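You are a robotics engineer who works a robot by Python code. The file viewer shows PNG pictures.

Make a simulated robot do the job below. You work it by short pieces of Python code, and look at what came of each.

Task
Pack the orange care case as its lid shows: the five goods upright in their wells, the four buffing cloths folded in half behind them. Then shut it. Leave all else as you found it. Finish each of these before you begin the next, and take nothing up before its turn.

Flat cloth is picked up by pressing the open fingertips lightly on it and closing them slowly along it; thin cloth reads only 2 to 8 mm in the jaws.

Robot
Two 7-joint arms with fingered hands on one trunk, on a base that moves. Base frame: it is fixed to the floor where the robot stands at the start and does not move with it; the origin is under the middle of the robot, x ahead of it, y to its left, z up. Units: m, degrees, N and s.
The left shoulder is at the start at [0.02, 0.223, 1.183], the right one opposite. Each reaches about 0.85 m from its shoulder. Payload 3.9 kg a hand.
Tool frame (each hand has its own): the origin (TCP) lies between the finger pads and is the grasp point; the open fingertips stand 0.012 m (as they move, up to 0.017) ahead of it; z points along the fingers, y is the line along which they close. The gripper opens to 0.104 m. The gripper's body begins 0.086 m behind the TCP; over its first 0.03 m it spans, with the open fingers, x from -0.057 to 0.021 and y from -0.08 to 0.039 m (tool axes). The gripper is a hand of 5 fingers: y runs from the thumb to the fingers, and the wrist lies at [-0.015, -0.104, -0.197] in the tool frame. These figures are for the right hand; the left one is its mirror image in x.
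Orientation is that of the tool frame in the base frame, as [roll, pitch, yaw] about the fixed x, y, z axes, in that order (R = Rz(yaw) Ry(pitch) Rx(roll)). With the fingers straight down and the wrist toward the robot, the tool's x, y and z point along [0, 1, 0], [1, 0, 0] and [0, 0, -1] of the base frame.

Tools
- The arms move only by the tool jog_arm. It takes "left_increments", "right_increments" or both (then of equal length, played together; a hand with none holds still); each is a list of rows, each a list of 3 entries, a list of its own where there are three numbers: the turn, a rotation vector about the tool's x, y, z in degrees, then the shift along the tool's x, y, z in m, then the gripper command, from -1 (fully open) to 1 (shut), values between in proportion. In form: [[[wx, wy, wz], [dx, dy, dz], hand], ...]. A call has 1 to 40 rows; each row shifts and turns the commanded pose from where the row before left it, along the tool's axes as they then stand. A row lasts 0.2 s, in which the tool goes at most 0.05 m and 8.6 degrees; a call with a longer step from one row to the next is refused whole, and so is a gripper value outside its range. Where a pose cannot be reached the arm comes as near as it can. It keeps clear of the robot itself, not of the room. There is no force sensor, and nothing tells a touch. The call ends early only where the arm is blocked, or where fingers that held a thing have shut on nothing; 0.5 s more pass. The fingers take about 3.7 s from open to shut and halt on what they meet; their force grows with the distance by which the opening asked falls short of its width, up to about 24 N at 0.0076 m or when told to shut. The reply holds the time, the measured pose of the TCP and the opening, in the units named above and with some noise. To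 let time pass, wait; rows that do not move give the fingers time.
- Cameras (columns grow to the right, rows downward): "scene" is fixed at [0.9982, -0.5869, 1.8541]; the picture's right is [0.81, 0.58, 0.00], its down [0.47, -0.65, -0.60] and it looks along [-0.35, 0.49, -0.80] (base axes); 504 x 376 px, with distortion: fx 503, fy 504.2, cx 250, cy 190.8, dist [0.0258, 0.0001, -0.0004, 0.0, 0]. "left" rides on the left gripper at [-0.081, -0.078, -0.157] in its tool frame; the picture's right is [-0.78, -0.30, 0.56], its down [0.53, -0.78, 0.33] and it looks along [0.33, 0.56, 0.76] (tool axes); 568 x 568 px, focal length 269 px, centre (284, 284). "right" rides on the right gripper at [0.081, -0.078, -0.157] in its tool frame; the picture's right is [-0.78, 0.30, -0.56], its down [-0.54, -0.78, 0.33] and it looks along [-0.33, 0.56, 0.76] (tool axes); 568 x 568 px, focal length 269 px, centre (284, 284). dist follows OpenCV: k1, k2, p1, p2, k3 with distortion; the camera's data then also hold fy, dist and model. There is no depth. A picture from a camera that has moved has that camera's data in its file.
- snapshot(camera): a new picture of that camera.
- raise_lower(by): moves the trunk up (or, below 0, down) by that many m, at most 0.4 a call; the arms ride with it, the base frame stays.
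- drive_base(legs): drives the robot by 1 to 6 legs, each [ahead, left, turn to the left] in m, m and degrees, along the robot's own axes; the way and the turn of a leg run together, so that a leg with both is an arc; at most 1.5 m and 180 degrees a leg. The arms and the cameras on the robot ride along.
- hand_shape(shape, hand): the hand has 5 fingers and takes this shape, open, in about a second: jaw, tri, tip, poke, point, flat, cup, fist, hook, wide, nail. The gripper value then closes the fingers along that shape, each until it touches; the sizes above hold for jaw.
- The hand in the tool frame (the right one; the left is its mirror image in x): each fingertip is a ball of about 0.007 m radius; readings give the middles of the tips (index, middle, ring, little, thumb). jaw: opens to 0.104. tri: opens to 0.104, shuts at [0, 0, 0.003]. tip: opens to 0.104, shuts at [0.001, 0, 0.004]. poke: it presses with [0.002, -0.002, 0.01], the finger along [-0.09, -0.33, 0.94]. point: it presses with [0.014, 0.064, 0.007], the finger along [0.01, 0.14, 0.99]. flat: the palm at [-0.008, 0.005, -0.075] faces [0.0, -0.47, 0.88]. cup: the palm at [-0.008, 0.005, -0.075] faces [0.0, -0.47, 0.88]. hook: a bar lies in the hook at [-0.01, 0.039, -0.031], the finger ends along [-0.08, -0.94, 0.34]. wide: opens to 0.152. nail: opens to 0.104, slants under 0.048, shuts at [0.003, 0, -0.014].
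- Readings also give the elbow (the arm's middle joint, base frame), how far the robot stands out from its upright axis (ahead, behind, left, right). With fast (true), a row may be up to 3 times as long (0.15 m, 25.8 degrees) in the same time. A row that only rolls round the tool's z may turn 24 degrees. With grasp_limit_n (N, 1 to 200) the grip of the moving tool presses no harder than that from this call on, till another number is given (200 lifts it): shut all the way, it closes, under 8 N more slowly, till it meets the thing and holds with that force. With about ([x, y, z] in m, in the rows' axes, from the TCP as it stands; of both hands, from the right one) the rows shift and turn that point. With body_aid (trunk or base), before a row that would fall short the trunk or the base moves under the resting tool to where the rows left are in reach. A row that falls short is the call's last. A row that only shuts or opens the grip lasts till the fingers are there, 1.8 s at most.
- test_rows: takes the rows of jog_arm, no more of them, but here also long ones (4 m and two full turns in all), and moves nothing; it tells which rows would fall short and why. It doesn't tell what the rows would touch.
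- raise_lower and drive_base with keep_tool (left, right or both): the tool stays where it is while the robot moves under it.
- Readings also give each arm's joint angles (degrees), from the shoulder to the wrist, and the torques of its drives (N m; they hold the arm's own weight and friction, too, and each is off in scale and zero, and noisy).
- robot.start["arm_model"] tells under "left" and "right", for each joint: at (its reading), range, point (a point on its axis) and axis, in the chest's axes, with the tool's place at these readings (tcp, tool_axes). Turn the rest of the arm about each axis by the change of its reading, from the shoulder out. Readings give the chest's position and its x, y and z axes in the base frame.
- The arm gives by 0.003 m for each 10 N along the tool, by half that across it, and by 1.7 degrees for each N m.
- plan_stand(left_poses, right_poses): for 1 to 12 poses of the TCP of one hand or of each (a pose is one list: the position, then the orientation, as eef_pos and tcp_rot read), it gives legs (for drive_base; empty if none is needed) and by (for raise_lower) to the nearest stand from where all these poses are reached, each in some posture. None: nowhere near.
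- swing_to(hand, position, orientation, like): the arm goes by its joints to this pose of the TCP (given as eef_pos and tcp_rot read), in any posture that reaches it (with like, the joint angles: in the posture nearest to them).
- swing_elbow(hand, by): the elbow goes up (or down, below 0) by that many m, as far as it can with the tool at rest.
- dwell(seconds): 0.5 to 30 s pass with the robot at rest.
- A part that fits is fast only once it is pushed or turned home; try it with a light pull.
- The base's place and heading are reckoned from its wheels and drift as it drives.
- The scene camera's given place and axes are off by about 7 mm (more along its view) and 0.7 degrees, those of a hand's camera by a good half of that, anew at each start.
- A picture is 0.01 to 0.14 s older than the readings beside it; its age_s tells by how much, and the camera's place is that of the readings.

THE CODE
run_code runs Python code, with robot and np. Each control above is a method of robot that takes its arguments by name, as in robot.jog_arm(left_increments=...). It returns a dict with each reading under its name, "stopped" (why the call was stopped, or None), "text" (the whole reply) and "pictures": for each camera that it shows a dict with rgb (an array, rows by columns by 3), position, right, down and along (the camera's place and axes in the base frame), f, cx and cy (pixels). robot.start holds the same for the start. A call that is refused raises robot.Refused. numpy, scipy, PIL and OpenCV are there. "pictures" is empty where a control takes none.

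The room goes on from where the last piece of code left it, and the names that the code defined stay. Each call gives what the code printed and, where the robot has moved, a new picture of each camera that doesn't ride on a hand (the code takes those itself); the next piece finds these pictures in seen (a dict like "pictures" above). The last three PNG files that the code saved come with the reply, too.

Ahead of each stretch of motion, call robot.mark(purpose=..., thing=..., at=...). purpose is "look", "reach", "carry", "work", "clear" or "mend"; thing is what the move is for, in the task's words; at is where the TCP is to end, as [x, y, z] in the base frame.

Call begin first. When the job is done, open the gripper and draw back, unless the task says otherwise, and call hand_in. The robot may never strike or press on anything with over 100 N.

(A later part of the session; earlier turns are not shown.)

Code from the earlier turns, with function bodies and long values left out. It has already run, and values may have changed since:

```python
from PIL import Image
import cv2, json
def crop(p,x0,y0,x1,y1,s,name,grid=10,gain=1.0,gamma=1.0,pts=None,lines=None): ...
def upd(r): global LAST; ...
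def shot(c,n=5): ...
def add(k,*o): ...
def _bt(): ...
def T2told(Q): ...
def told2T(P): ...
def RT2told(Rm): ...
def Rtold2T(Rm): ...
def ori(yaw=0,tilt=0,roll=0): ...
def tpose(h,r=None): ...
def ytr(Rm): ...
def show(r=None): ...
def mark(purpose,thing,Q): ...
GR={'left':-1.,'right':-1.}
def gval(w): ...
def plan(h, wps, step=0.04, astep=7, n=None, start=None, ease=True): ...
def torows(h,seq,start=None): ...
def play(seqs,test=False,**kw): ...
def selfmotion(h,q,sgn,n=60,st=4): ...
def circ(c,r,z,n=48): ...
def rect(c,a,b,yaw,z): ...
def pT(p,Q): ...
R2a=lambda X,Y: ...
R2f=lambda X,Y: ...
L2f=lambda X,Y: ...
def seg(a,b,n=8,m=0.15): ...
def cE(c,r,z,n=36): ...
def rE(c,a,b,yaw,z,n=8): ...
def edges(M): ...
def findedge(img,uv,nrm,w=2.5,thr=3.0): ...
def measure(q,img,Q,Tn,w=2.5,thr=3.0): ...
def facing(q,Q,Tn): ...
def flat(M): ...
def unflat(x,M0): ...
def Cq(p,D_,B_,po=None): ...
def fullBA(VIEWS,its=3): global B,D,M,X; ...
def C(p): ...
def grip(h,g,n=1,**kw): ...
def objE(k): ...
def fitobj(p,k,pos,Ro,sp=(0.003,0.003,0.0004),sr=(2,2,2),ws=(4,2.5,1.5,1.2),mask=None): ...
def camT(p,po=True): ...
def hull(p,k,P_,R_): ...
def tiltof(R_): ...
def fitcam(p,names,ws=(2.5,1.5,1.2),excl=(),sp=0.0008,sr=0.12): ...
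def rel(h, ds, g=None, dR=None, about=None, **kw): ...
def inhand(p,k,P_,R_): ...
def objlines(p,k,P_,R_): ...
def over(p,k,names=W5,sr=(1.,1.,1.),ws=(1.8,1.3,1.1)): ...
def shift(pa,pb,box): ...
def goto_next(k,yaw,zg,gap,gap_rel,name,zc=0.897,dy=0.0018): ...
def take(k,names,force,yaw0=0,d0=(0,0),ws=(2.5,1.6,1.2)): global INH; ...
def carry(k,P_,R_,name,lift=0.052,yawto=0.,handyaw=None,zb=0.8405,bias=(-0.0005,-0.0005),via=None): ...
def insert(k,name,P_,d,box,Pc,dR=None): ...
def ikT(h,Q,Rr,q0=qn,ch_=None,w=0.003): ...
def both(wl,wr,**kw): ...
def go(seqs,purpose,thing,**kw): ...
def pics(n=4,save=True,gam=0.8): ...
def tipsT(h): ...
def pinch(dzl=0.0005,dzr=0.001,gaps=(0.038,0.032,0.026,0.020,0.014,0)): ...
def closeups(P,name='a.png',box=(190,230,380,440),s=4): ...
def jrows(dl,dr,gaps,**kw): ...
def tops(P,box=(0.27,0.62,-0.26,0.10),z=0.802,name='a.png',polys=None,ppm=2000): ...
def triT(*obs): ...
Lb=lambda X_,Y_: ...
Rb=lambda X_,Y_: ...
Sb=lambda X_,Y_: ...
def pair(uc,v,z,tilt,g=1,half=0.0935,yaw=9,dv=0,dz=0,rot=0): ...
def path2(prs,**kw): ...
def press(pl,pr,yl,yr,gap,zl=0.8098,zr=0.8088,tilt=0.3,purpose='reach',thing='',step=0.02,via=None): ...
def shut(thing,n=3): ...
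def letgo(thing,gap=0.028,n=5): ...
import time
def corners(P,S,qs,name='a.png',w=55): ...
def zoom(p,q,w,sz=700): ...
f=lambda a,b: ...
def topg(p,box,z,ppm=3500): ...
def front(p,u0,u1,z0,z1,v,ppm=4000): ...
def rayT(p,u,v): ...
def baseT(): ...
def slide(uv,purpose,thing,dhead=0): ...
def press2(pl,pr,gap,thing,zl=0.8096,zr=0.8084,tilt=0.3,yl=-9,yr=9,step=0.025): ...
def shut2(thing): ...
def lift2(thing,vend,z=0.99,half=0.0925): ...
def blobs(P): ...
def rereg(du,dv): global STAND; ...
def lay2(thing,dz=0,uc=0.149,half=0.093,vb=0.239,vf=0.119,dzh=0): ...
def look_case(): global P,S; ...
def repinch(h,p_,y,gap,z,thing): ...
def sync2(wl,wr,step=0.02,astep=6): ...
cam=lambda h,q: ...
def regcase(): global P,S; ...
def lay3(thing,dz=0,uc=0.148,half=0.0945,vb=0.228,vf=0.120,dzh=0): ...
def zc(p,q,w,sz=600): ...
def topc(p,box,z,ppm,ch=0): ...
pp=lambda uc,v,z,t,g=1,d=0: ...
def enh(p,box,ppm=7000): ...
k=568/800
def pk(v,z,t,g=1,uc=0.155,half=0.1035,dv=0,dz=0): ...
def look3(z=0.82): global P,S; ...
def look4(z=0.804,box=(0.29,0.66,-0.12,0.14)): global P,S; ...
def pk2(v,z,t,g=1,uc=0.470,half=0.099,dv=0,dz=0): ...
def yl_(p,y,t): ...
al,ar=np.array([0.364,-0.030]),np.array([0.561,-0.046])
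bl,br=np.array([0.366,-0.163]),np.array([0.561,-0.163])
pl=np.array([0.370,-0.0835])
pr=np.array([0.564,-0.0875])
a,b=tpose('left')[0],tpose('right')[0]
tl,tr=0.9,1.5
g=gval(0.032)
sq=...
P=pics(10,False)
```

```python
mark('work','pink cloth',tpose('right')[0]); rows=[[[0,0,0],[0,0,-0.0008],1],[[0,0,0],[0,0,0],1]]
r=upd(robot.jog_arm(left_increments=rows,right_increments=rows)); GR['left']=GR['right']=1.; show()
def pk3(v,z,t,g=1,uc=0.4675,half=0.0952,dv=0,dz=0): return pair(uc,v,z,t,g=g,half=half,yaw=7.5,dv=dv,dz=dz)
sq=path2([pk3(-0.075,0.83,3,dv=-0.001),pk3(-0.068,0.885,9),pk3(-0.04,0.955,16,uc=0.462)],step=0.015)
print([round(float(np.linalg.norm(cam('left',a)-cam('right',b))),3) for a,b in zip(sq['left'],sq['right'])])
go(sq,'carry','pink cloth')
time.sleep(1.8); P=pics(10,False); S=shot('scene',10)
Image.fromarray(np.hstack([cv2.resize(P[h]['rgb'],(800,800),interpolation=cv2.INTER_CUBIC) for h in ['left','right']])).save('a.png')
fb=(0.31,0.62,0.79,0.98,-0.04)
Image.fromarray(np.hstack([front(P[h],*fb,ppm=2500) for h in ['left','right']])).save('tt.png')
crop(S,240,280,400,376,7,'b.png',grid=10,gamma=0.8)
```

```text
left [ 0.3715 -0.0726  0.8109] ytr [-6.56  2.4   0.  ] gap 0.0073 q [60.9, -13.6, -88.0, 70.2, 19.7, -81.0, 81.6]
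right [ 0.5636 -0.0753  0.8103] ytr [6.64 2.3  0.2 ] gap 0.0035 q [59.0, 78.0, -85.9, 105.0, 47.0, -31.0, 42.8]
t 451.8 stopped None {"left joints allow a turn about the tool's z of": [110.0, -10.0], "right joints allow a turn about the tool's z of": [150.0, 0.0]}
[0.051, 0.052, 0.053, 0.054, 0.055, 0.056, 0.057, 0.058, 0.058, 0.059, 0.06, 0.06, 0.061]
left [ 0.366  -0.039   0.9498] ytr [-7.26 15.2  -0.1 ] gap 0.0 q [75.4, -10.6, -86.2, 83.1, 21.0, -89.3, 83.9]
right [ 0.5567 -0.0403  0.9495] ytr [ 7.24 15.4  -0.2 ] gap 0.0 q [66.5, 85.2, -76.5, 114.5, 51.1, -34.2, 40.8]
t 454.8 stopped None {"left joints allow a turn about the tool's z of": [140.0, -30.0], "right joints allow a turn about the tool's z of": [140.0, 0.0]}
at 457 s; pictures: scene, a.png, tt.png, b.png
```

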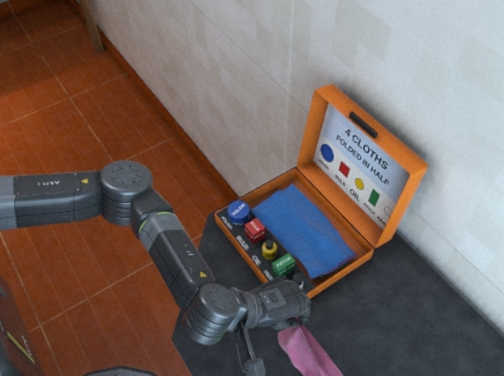

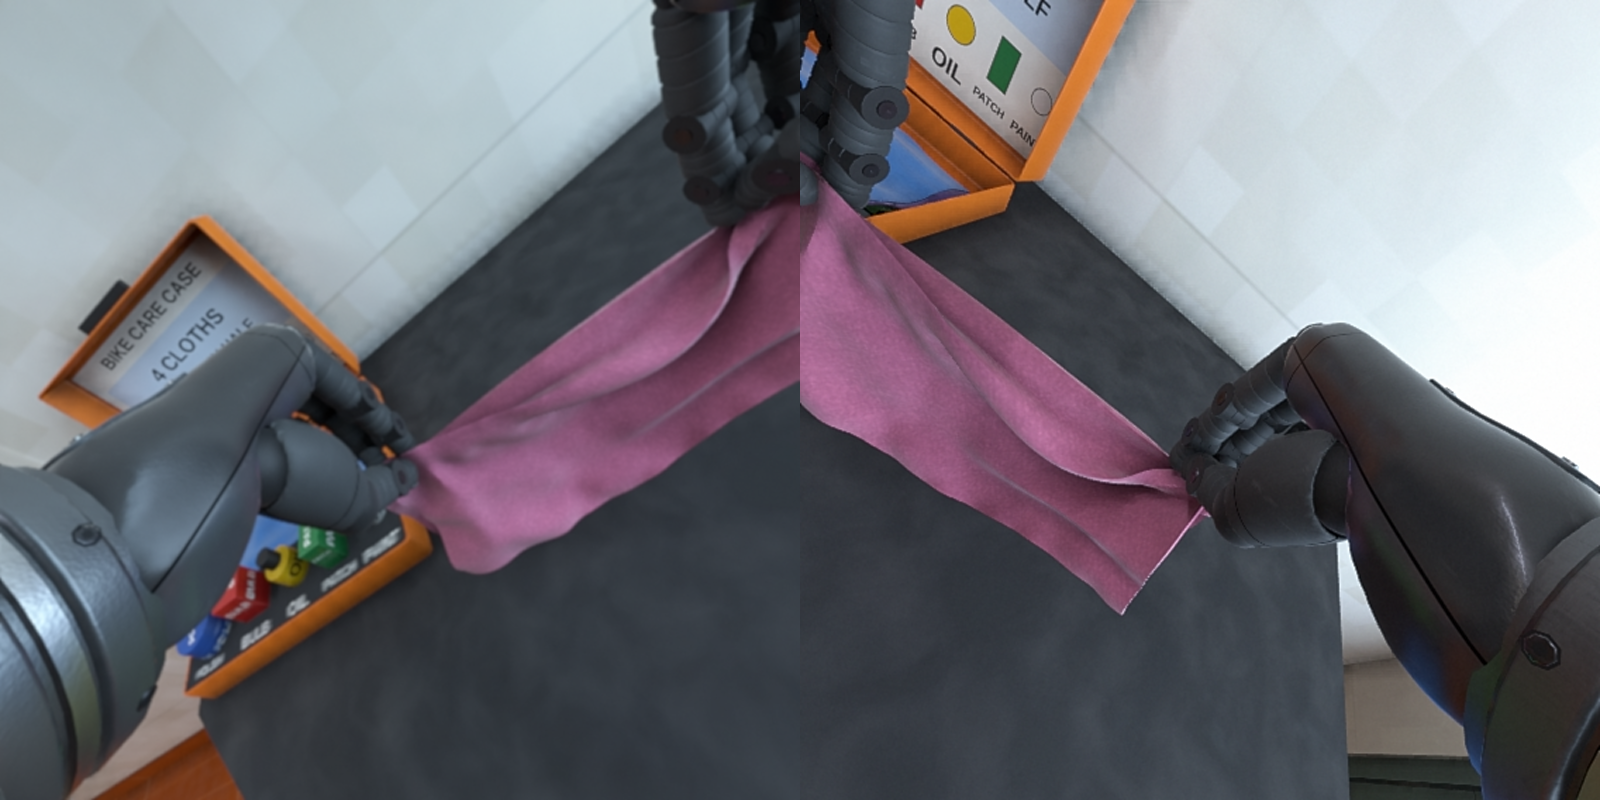

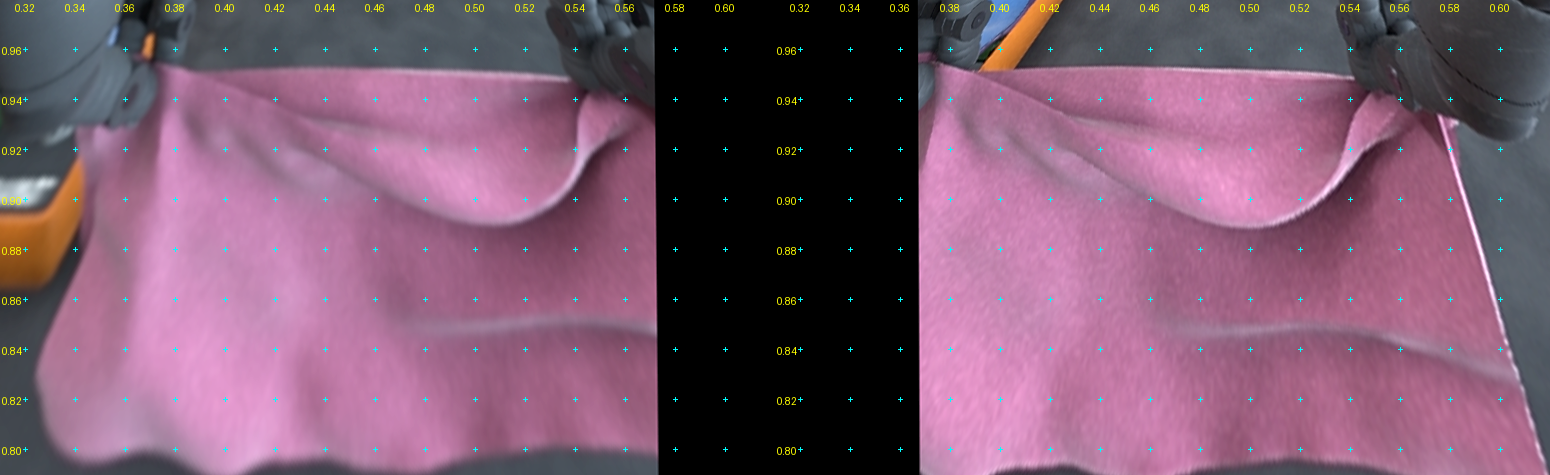

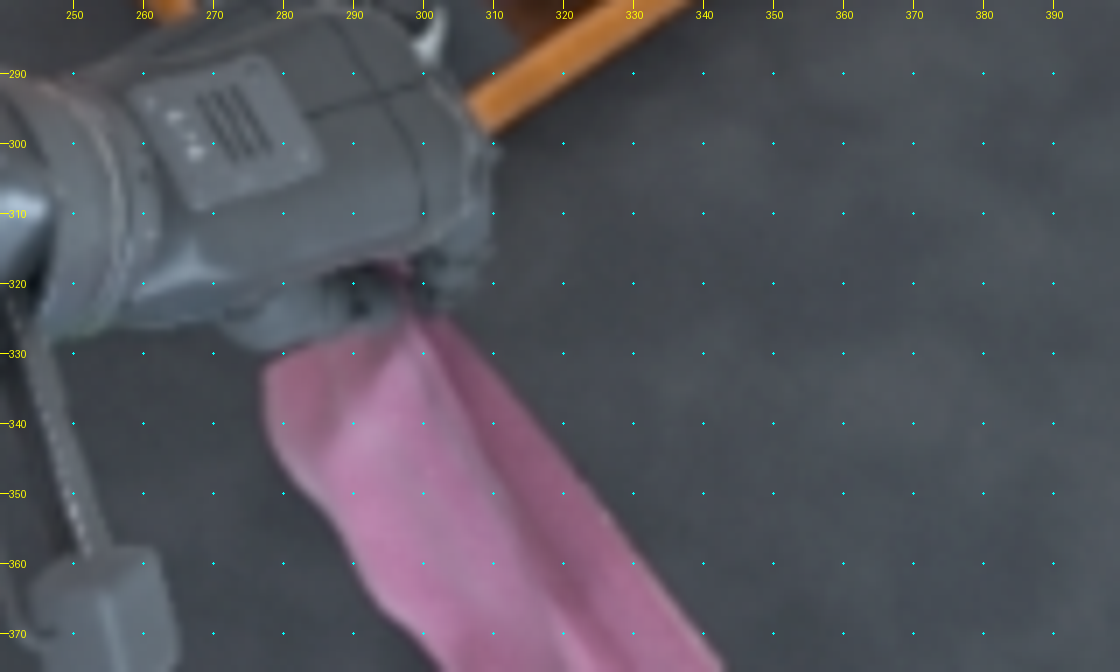

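```python
time.sleep(1.0); P=pics(20,False)
print(tpose('left')[0],tpose('right')[0],tipsT('left')[[0,1,4]],tipsT('right')[[0,1,4]])
crop(P['left'],260,280,500,430,5,'l.png',grid=10,gamma=0.9); crop(P['right'],0,270,310,450,4,'r.png',grid=10,gamma=0.9)
```

```text
[ 0.366  -0.039   0.9498] [ 0.5567 -0.0403  0.9495] [[ 0.372  -0.0305  0.9467]
 [ 0.3544 -0.032   0.9462]
 [ 0.3658 -0.0437  0.9469]] [[ 0.5485 -0.0339  0.9469]
 [ 0.5671 -0.0328  0.9469]
 [ 0.5551 -0.0383  0.9515]]
at 457 s; pictures: l.png, r.png
```

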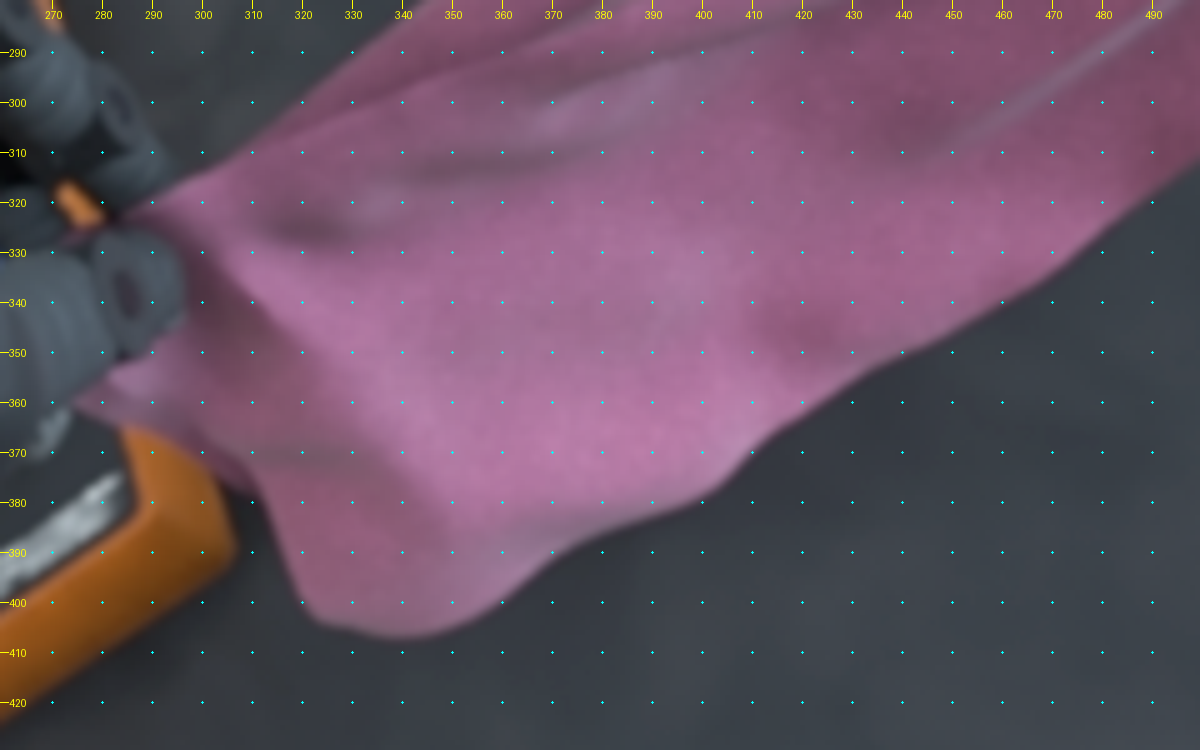

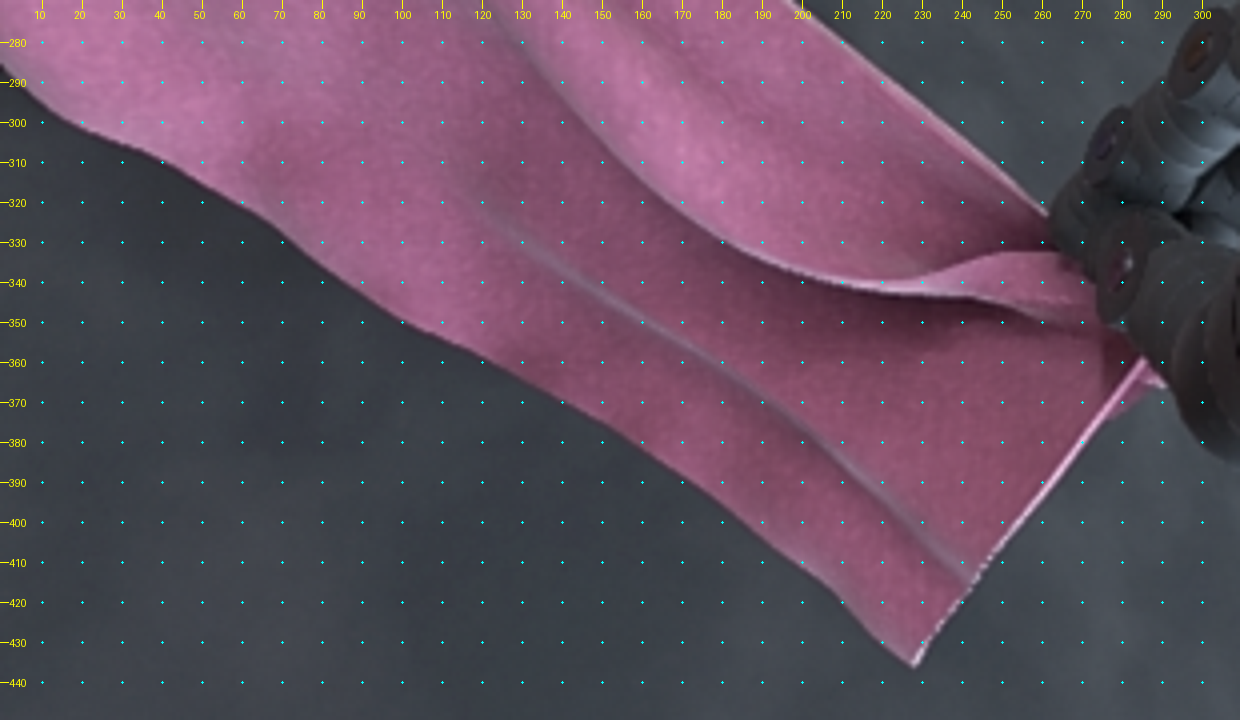

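```python
print('a',triT((P['left'],401.5,377.5),(P['right'],15,299)))
print('b',triT((P['left'],468,334.5),(P['right'],100,349.5)))
print('corner',triT((P['left'],321.5,403),(S,277,333)))
print('a2',triT((P['left'],401.5,377.5),(S,293.5,366)))
o,d=rayT(P['right'],227.5,435.5); print([(o+d*(z-o[2])/d[2]).round(3) for z in (0.80,0.82,0.84,0.86,0.88)])
```

```text
a (array([ 0.4078, -0.0684,  0.8526]), [array([-0.2, -0.2]), array([-0.2,  0.2])])
b (array([ 0.4691, -0.0645,  0.8462]), [array([0.1, 0.1]), array([ 0.1, -0.2])])
corner (array([ 0.3455, -0.065 ,  0.8808]), [array([ 0.2, -0.3]), array([-0.1, -0.1])])
a2 (array([ 0.4089, -0.0705,  0.8557]), [array([1.1, 0.1]), array([-0. , -0.5])])
[array([ 0.612, -0.052,  0.8  ]), array([ 0.604, -0.06 ,  0.82 ]), array([ 0.595, -0.068,  0.84 ]), array([ 0.586, -0.075,  0.86 ]), array([ 0.578, -0.083,  0.88 ])]
at 457 s; pictures: none, as the robot has not moved
```

```python
def yl_(p,y,t): return ((p[0][0],ori(y,t),p[0][2]),p[1])
Q_=[pk3(0.04,0.99,21,uc=0.435),pk3(0.135,1.01,25,uc=0.37),pk3(0.18,1.005,27,uc=0.26),pk3(0.21,0.99,28,uc=0.16),pk3(0.229,0.962,29,uc=0.143)]
sq=path2(Q_,step=0.022); t=play(sq,test=True); print(len(sq['left']),t)
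if 'every row' in t:
    go(sq,'carry','pink cloth'); time.sleep(1.5); look3(0.83)
```

```text
25 every row is in reach
left fingertips at the last pose, as now bent (base frame): [[0.622, 0.124, 0.962], [0.606, 0.129, 0.961], [0.589, 0.132, 0.962], [0.573, 0.134, 0.974], [0.612, 0.115, 0.958]]
right fingertips at the last pose, as now bent (base frame): [[0.786, 0.062, 0.962], [0.804, 0.057, 0.964], [0.819, 0.048, 0.963], [0.832, 0.04, 0.975], [0.791, 0.055, 0.967]]
left [0.0469 0.2299 0.9622] ytr [-7.56 29.3  -0.1 ] gap 0.0 q [78.1, 24.7, -83.6, 64.7, 22.4, -36.8, 64.4]
right [0.2379 0.2278 0.9639] ytr [ 7.74 29.    0.2 ] gap 0.0 q [73.8, 16.2, -74.0, 60.9, 18.7, -41.0, 58.3]
t 462.9 stopped None {"left joints allow a turn about the tool's z of": [20.0, -80.0], "right joints allow a turn about the tool's z of": [70.0, -20.0]}
at 464 s; pictures: scene, a.png, tt.png, b.png
```

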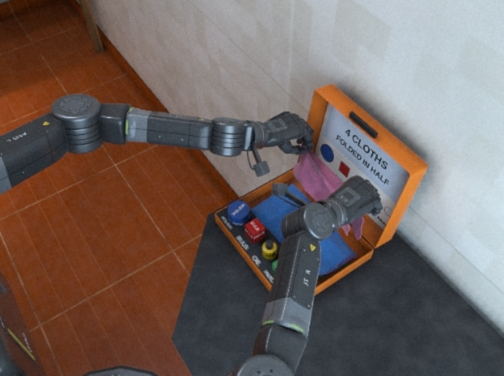

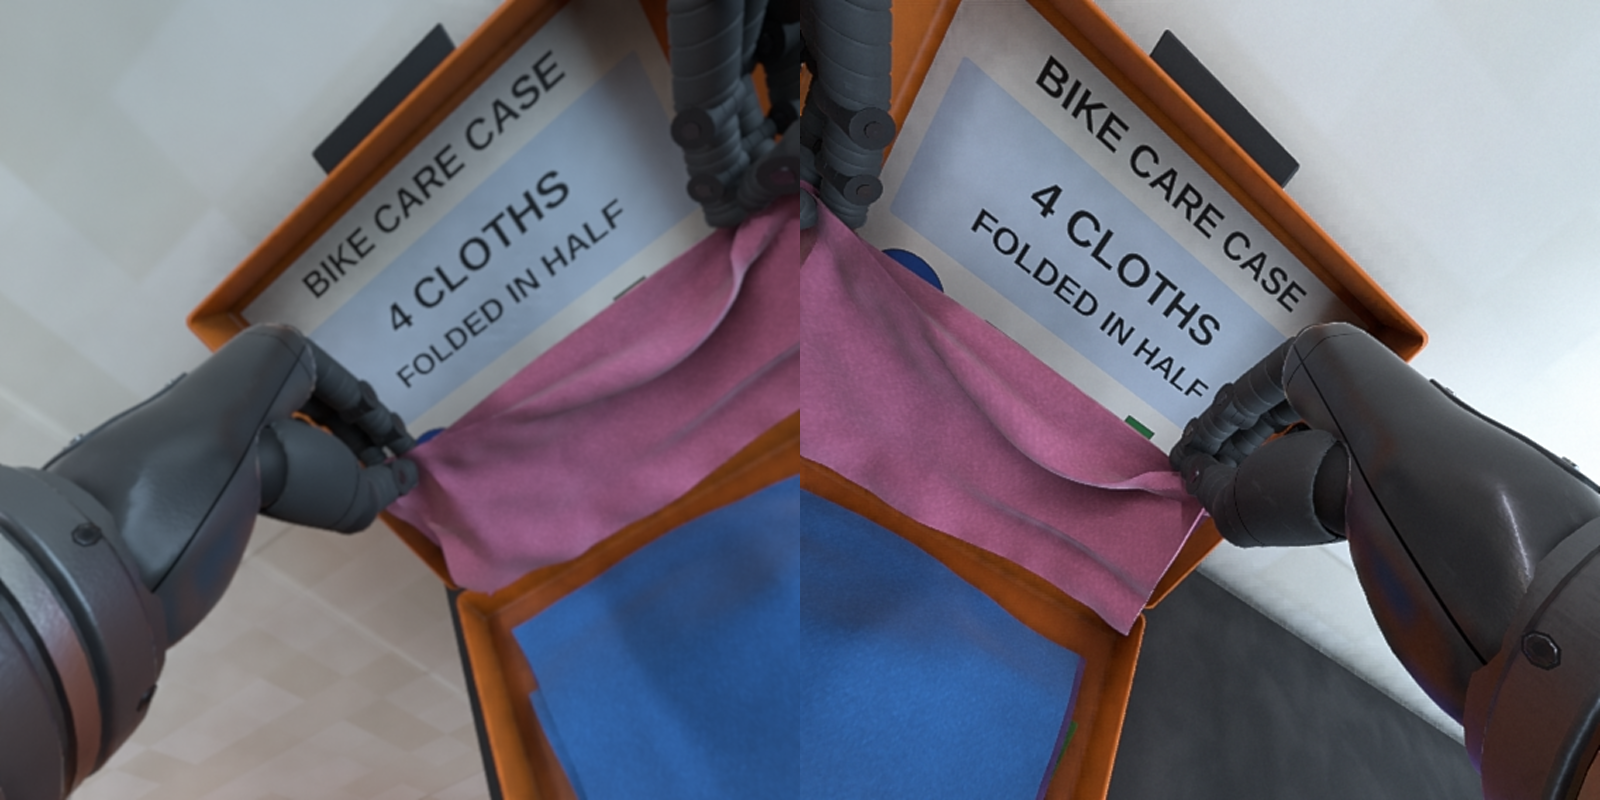

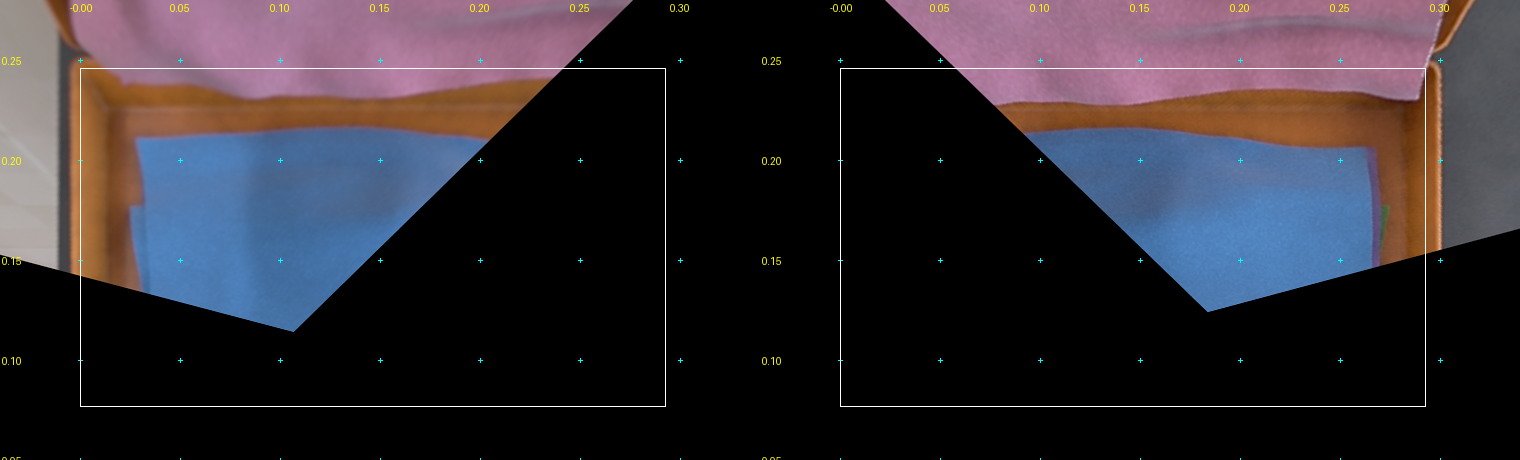

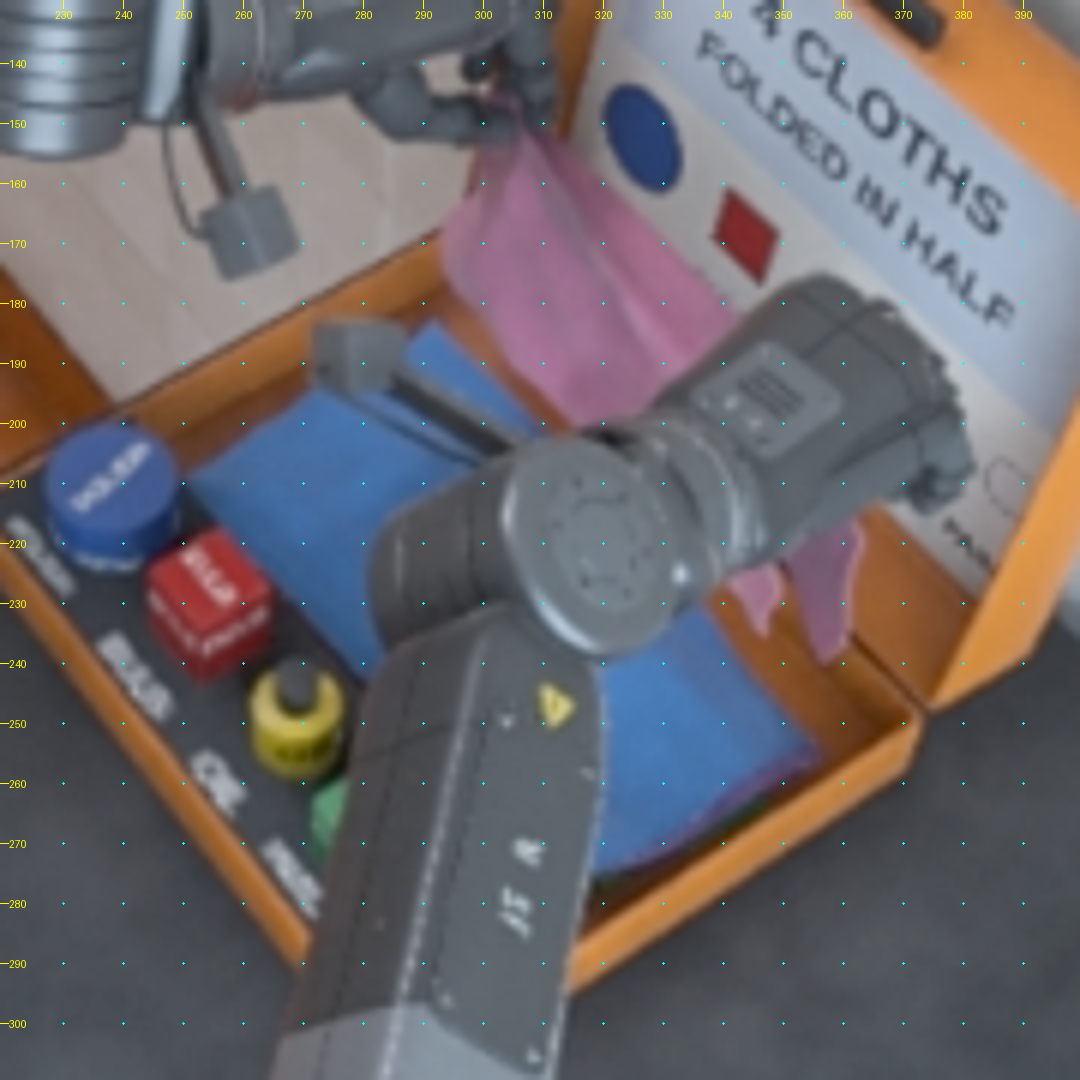

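```python
print('NR',triT((P['right'],329*k-.5,635*k-.5),(S,346.7-.5,235.5-.5)))
o,d=rayT(S,357-.5,240-.5); print('BR',[(o+d*(z-o[2])/d[2]).round(3) for z in (0.83,0.84,0.85,0.86,0.87)])
print('NL',triT((P['left'],458*k-.5,586*k-.5),(S,293-.5,167-.5)))
print('a',triT((P['left'],578*k-.5,557*k-.5),(P['right'],30*k-.5,466*k-.5)))
```

```text
NR (array([0.2574, 0.1867, 0.8987]), [array([-0.1,  0.3]), array([ 0.1, -0.1])])
BR [array([0.253, 0.234, 0.83 ]), array([0.257, 0.228, 0.84 ]), array([0.261, 0.223, 0.85 ]), array([0.265, 0.218, 0.86 ]), array([0.269, 0.213, 0.87 ])]
NL (array([0.0241, 0.2157, 0.8826]), [array([-1.2, -0.4]), array([0. , 0.4])])
a (array([0.085 , 0.2393, 0.8165]), [array([0.3, 0.4]), array([ 0.4, -0.4])])
at 464 s; pictures: none, as the robot has not moved
```

```python
R_=path2([pk3(0.17,0.972,29,uc=0.144),pk3(0.115,0.966,28,uc=0.145),pk3(0.106,0.950,28,uc=0.145)],step=0.016)
go(R_,'carry','pink cloth'); time.sleep(1.2); look3(0.82)
```

```text
left [0.0508 0.1052 0.9504] ytr [-7.36 27.8   0.2 ] gap 0.0 q [72.3, 38.3, -82.8, 99.3, 13.0, -56.2, 75.0]
right [0.24   0.1066 0.9494] ytr [ 7.54 28.2  -0.1 ] gap 0.0 q [65.2, 29.3, -73.3, 95.8, 9.5, -60.3, 68.2]
t 467.1 stopped None {"left joints allow a turn about the tool's z of": [60.0, -140.0], "right joints allow a turn about the tool's z of": [160.0, -50.0]}
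at 468 s; pictures: scene, a.png, tt.png, b.png
```

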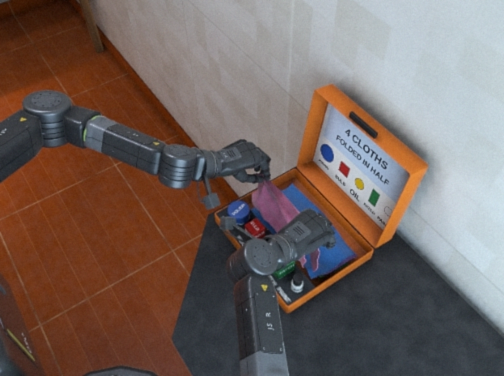

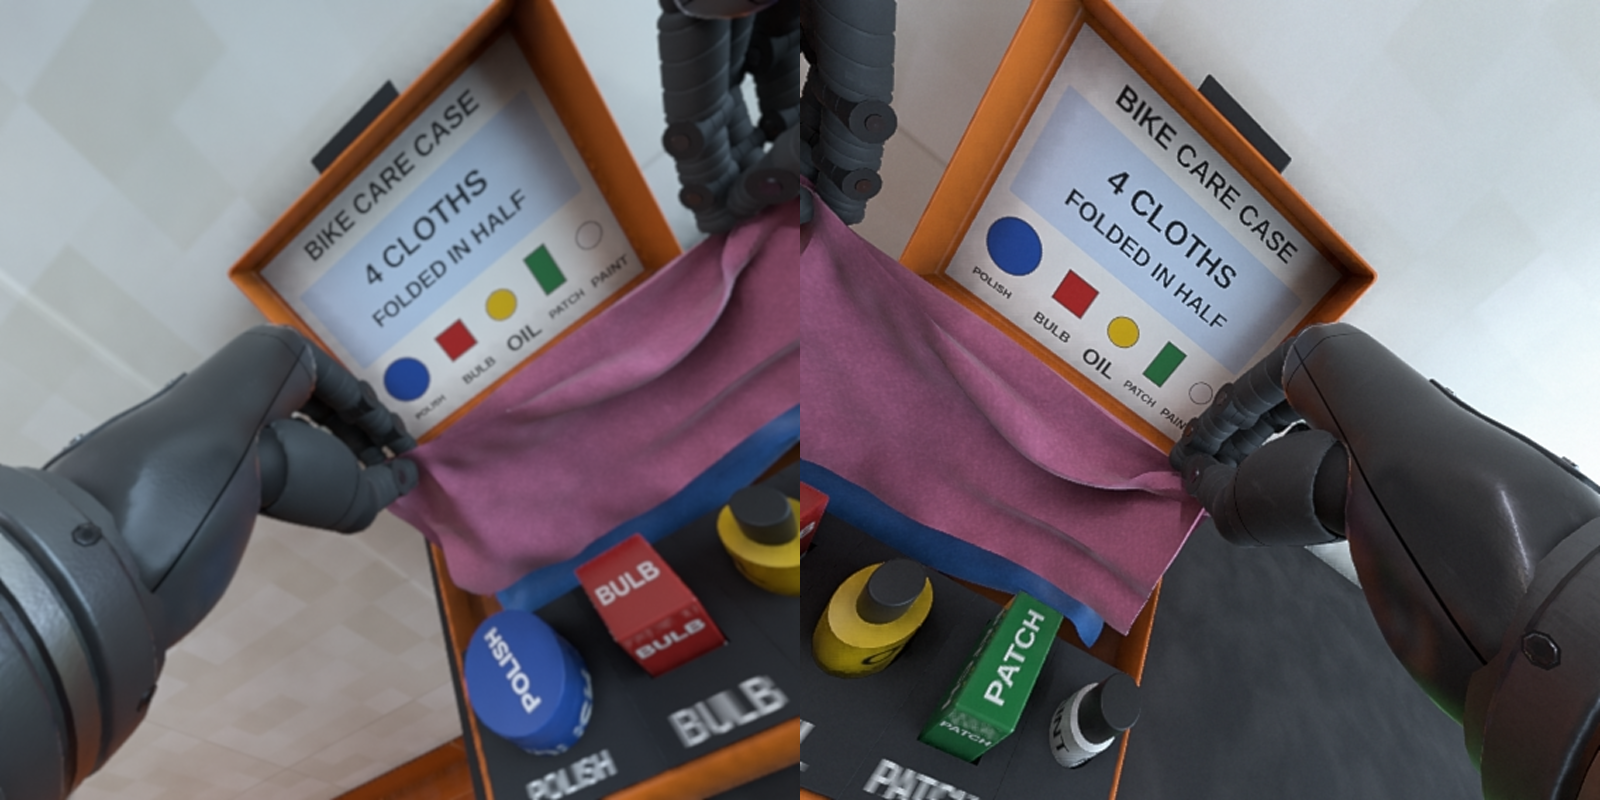

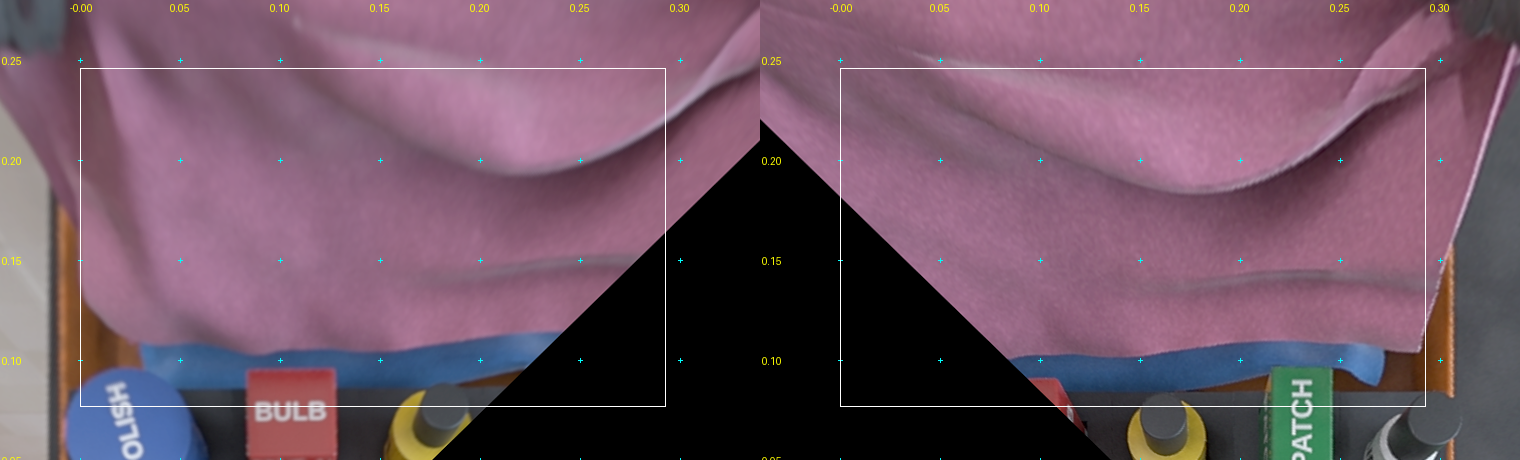

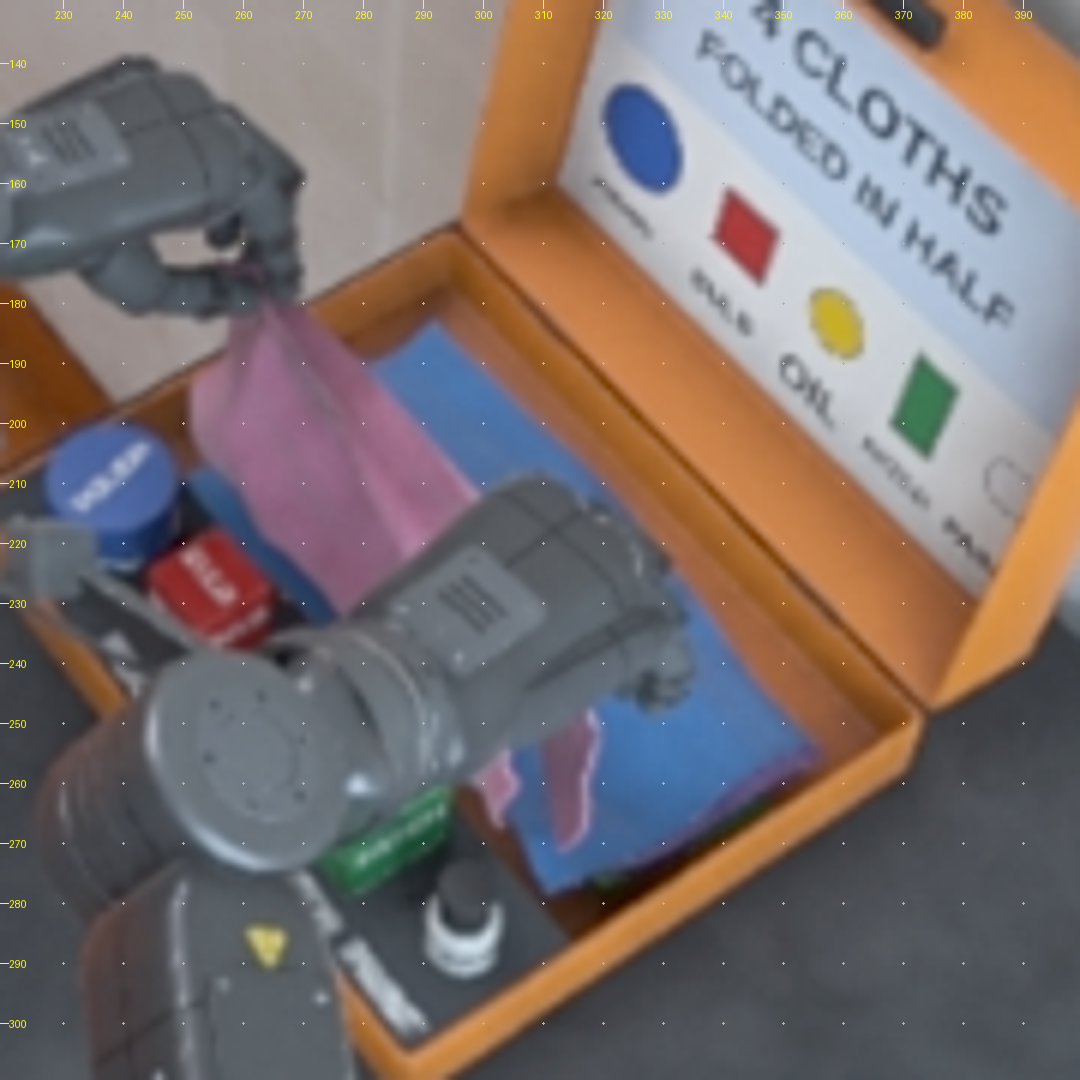

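```python
def two(px1,t1,px2,t2):
    o1,d1=rayT(S,px1[0]-.5,px1[1]-.5); o2,d2=rayT(S,px2[0]-.5,px2[1]-.5); o1=o1-t1; o2=o2-t2
    s=np.linalg.lstsq(np.c_[d1,-d2],o2-o1,rcond=None)[0]; return (o1+s[0]*d1).round(3),(o2+s[1]*d2).round(3)
t1=np.array([0.2379,0.2278,0.9639]); t2=np.array([0.24,0.1066,0.9494])
print('BR',two((357,240),t1,(313.7,271.7),t2)); print('NR',two((346.7,235.5),t1,(302.7,267.5),t2))
print('NR2',triT((P['right'],327*k-.5,635*k-.5),(S,302.7-.5,267.5-.5))[0]-t2)
```

```text
BR (array([ 0.039, -0.027, -0.072]), array([ 0.039, -0.027, -0.072]))
NR (array([ 0.024, -0.046, -0.055]), array([ 0.024, -0.046, -0.055]))
NR2 [ 0.0194 -0.0422 -0.0653]
at 468 s; pictures: none, as the robot has not moved
```

```python
u_=0.145
T_=path2([pk3(0.117,0.926,27,uc=u_),pk3(0.129,0.905,25,uc=u_),pk3(0.16,0.876,20,uc=u_),pk3(0.188,0.853,15,uc=u_),pk3(0.200,0.844,13,uc=u_)],step=0.013)
t=play(T_,test=True); print(t)
if 'every row' in t:
    go(T_,'carry','pink cloth'); look3(0.825)
```

```text
every row is in reach
left fingertips at the last pose, as now bent (base frame): [[0.615, 0.096, 0.841], [0.598, 0.101, 0.841], [0.581, 0.103, 0.843], [0.567, 0.109, 0.856], [0.603, 0.085, 0.842]]
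right fingertips at the last pose, as now bent (base frame): [[0.779, 0.034, 0.84], [0.797, 0.029, 0.841], [0.812, 0.02, 0.843], [0.826, 0.016, 0.856], [0.784, 0.028, 0.847]]
left [0.0503 0.201  0.8446] ytr [-7.66 13.3   0.  ] gap 0.0 q [74.4, 18.6, -89.0, 52.8, 41.0, -35.9, 51.5]
right [0.2401 0.2001 0.844 ] ytr [ 7.24 13.2   0.  ] gap 0.0 q [69.6, 10.5, -76.8, 47.8, 33.4, -40.4, 46.9]
t 471.0 stopped None {"left joints allow a turn about the tool's z of": [10.0, -60.0], "right joints allow a turn about the tool's z of": [50.0, -20.0]}
at 471 s; pictures: scene, a.png, tt.png, b.png
```

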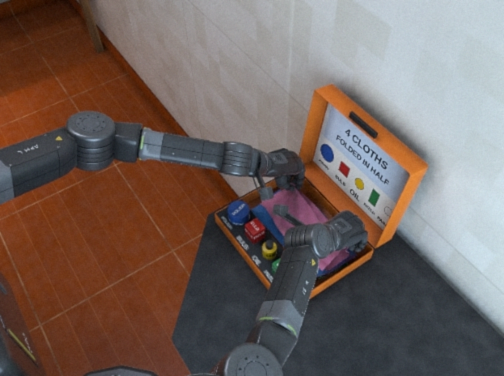

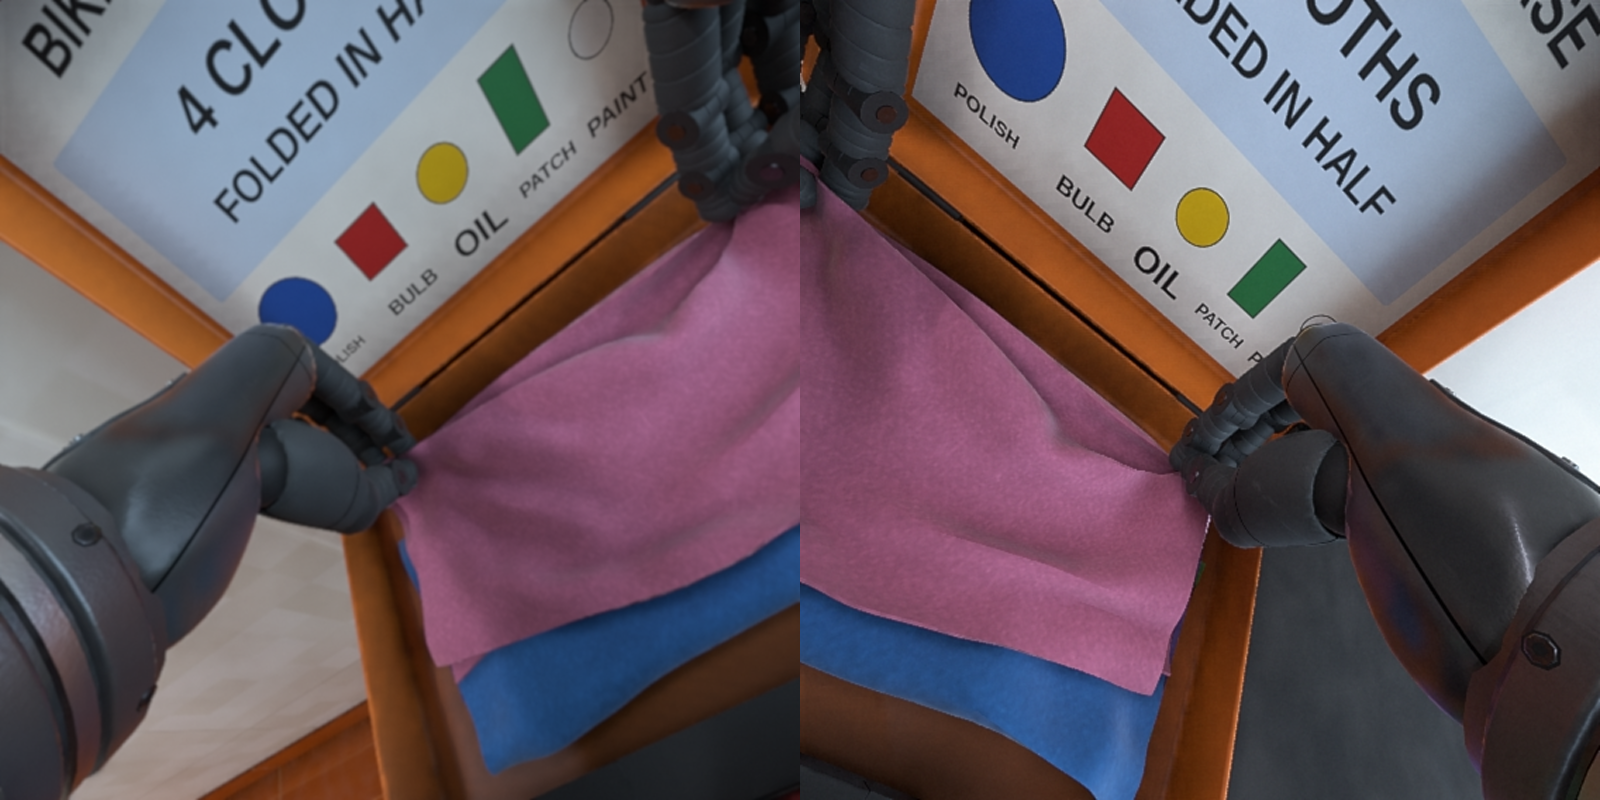

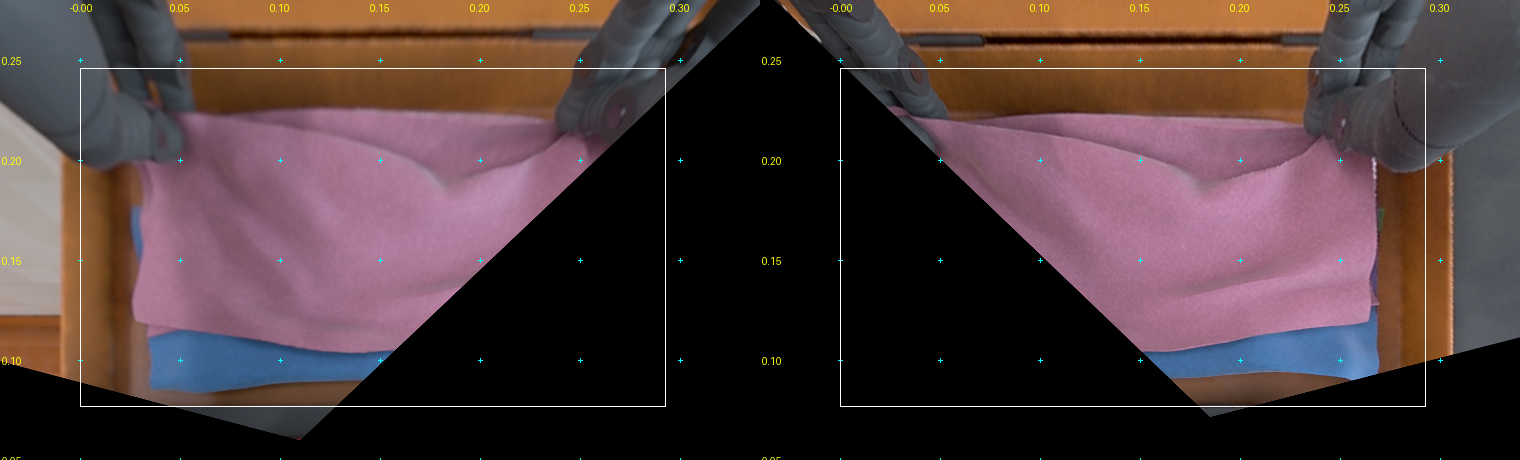

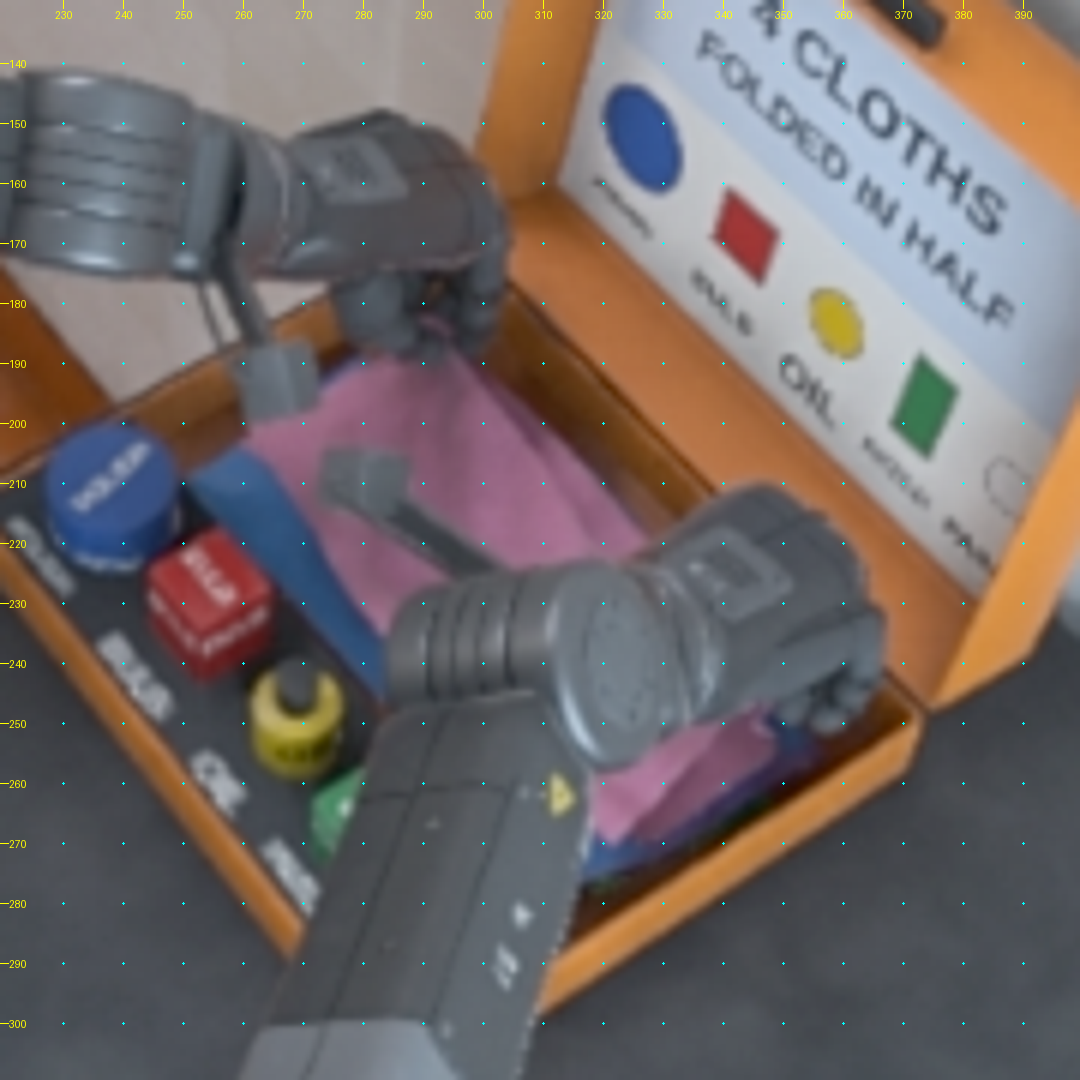

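```python
g=gval(0.02)
U_=[pk3(v,z,t,g=g,uc=u_) for v,z,t in ((0.202,0.842,13.5),(0.205,0.841,14.5),(0.208,0.841,15.5),(0.211,0.841,16.5),(0.214,0.842,17.5),(0.216,0.845,18.5),(0.216,0.853,19))]
sq={'left':[j[0] for j in U_],'right':[j[1] for j in U_]}
for v,z,t,w in ((0.212,0.866,19,0.022),(0.202,0.885,18,0.026),(0.187,0.905,17,0.03),(0.17,0.923,16,0.034),(0.157,0.935,15,0.036),(0.152,0.939,15,0.036)):
    j=pk3(v,z,t,g=gval(w),uc=u_); sq['left'].append(j[0]); sq['right'].append(j[1])
go(sq,'clear','pink cloth'); look_case()
```

```text
left [0.0494 0.1515 0.9386] ytr [-7.36 15.   -0.1 ] gap 0.036 q [81.5, 30.5, -88.1, 79.7, 38.5, -50.8, 60.3]
right [0.2409 0.1514 0.9394] ytr [ 7.64 14.9   0.  ] gap 0.0357 q [74.7, 22.3, -76.5, 76.1, 32.8, -56.9, 54.8]
t 474.0 stopped None {"left joints allow a turn about the tool's z of": [30.0, -100.0], "right joints allow a turn about the tool's z of": [90.0, -80.0]}
at 474 s; pictures: scene, tt.png, b.png, a.png
```

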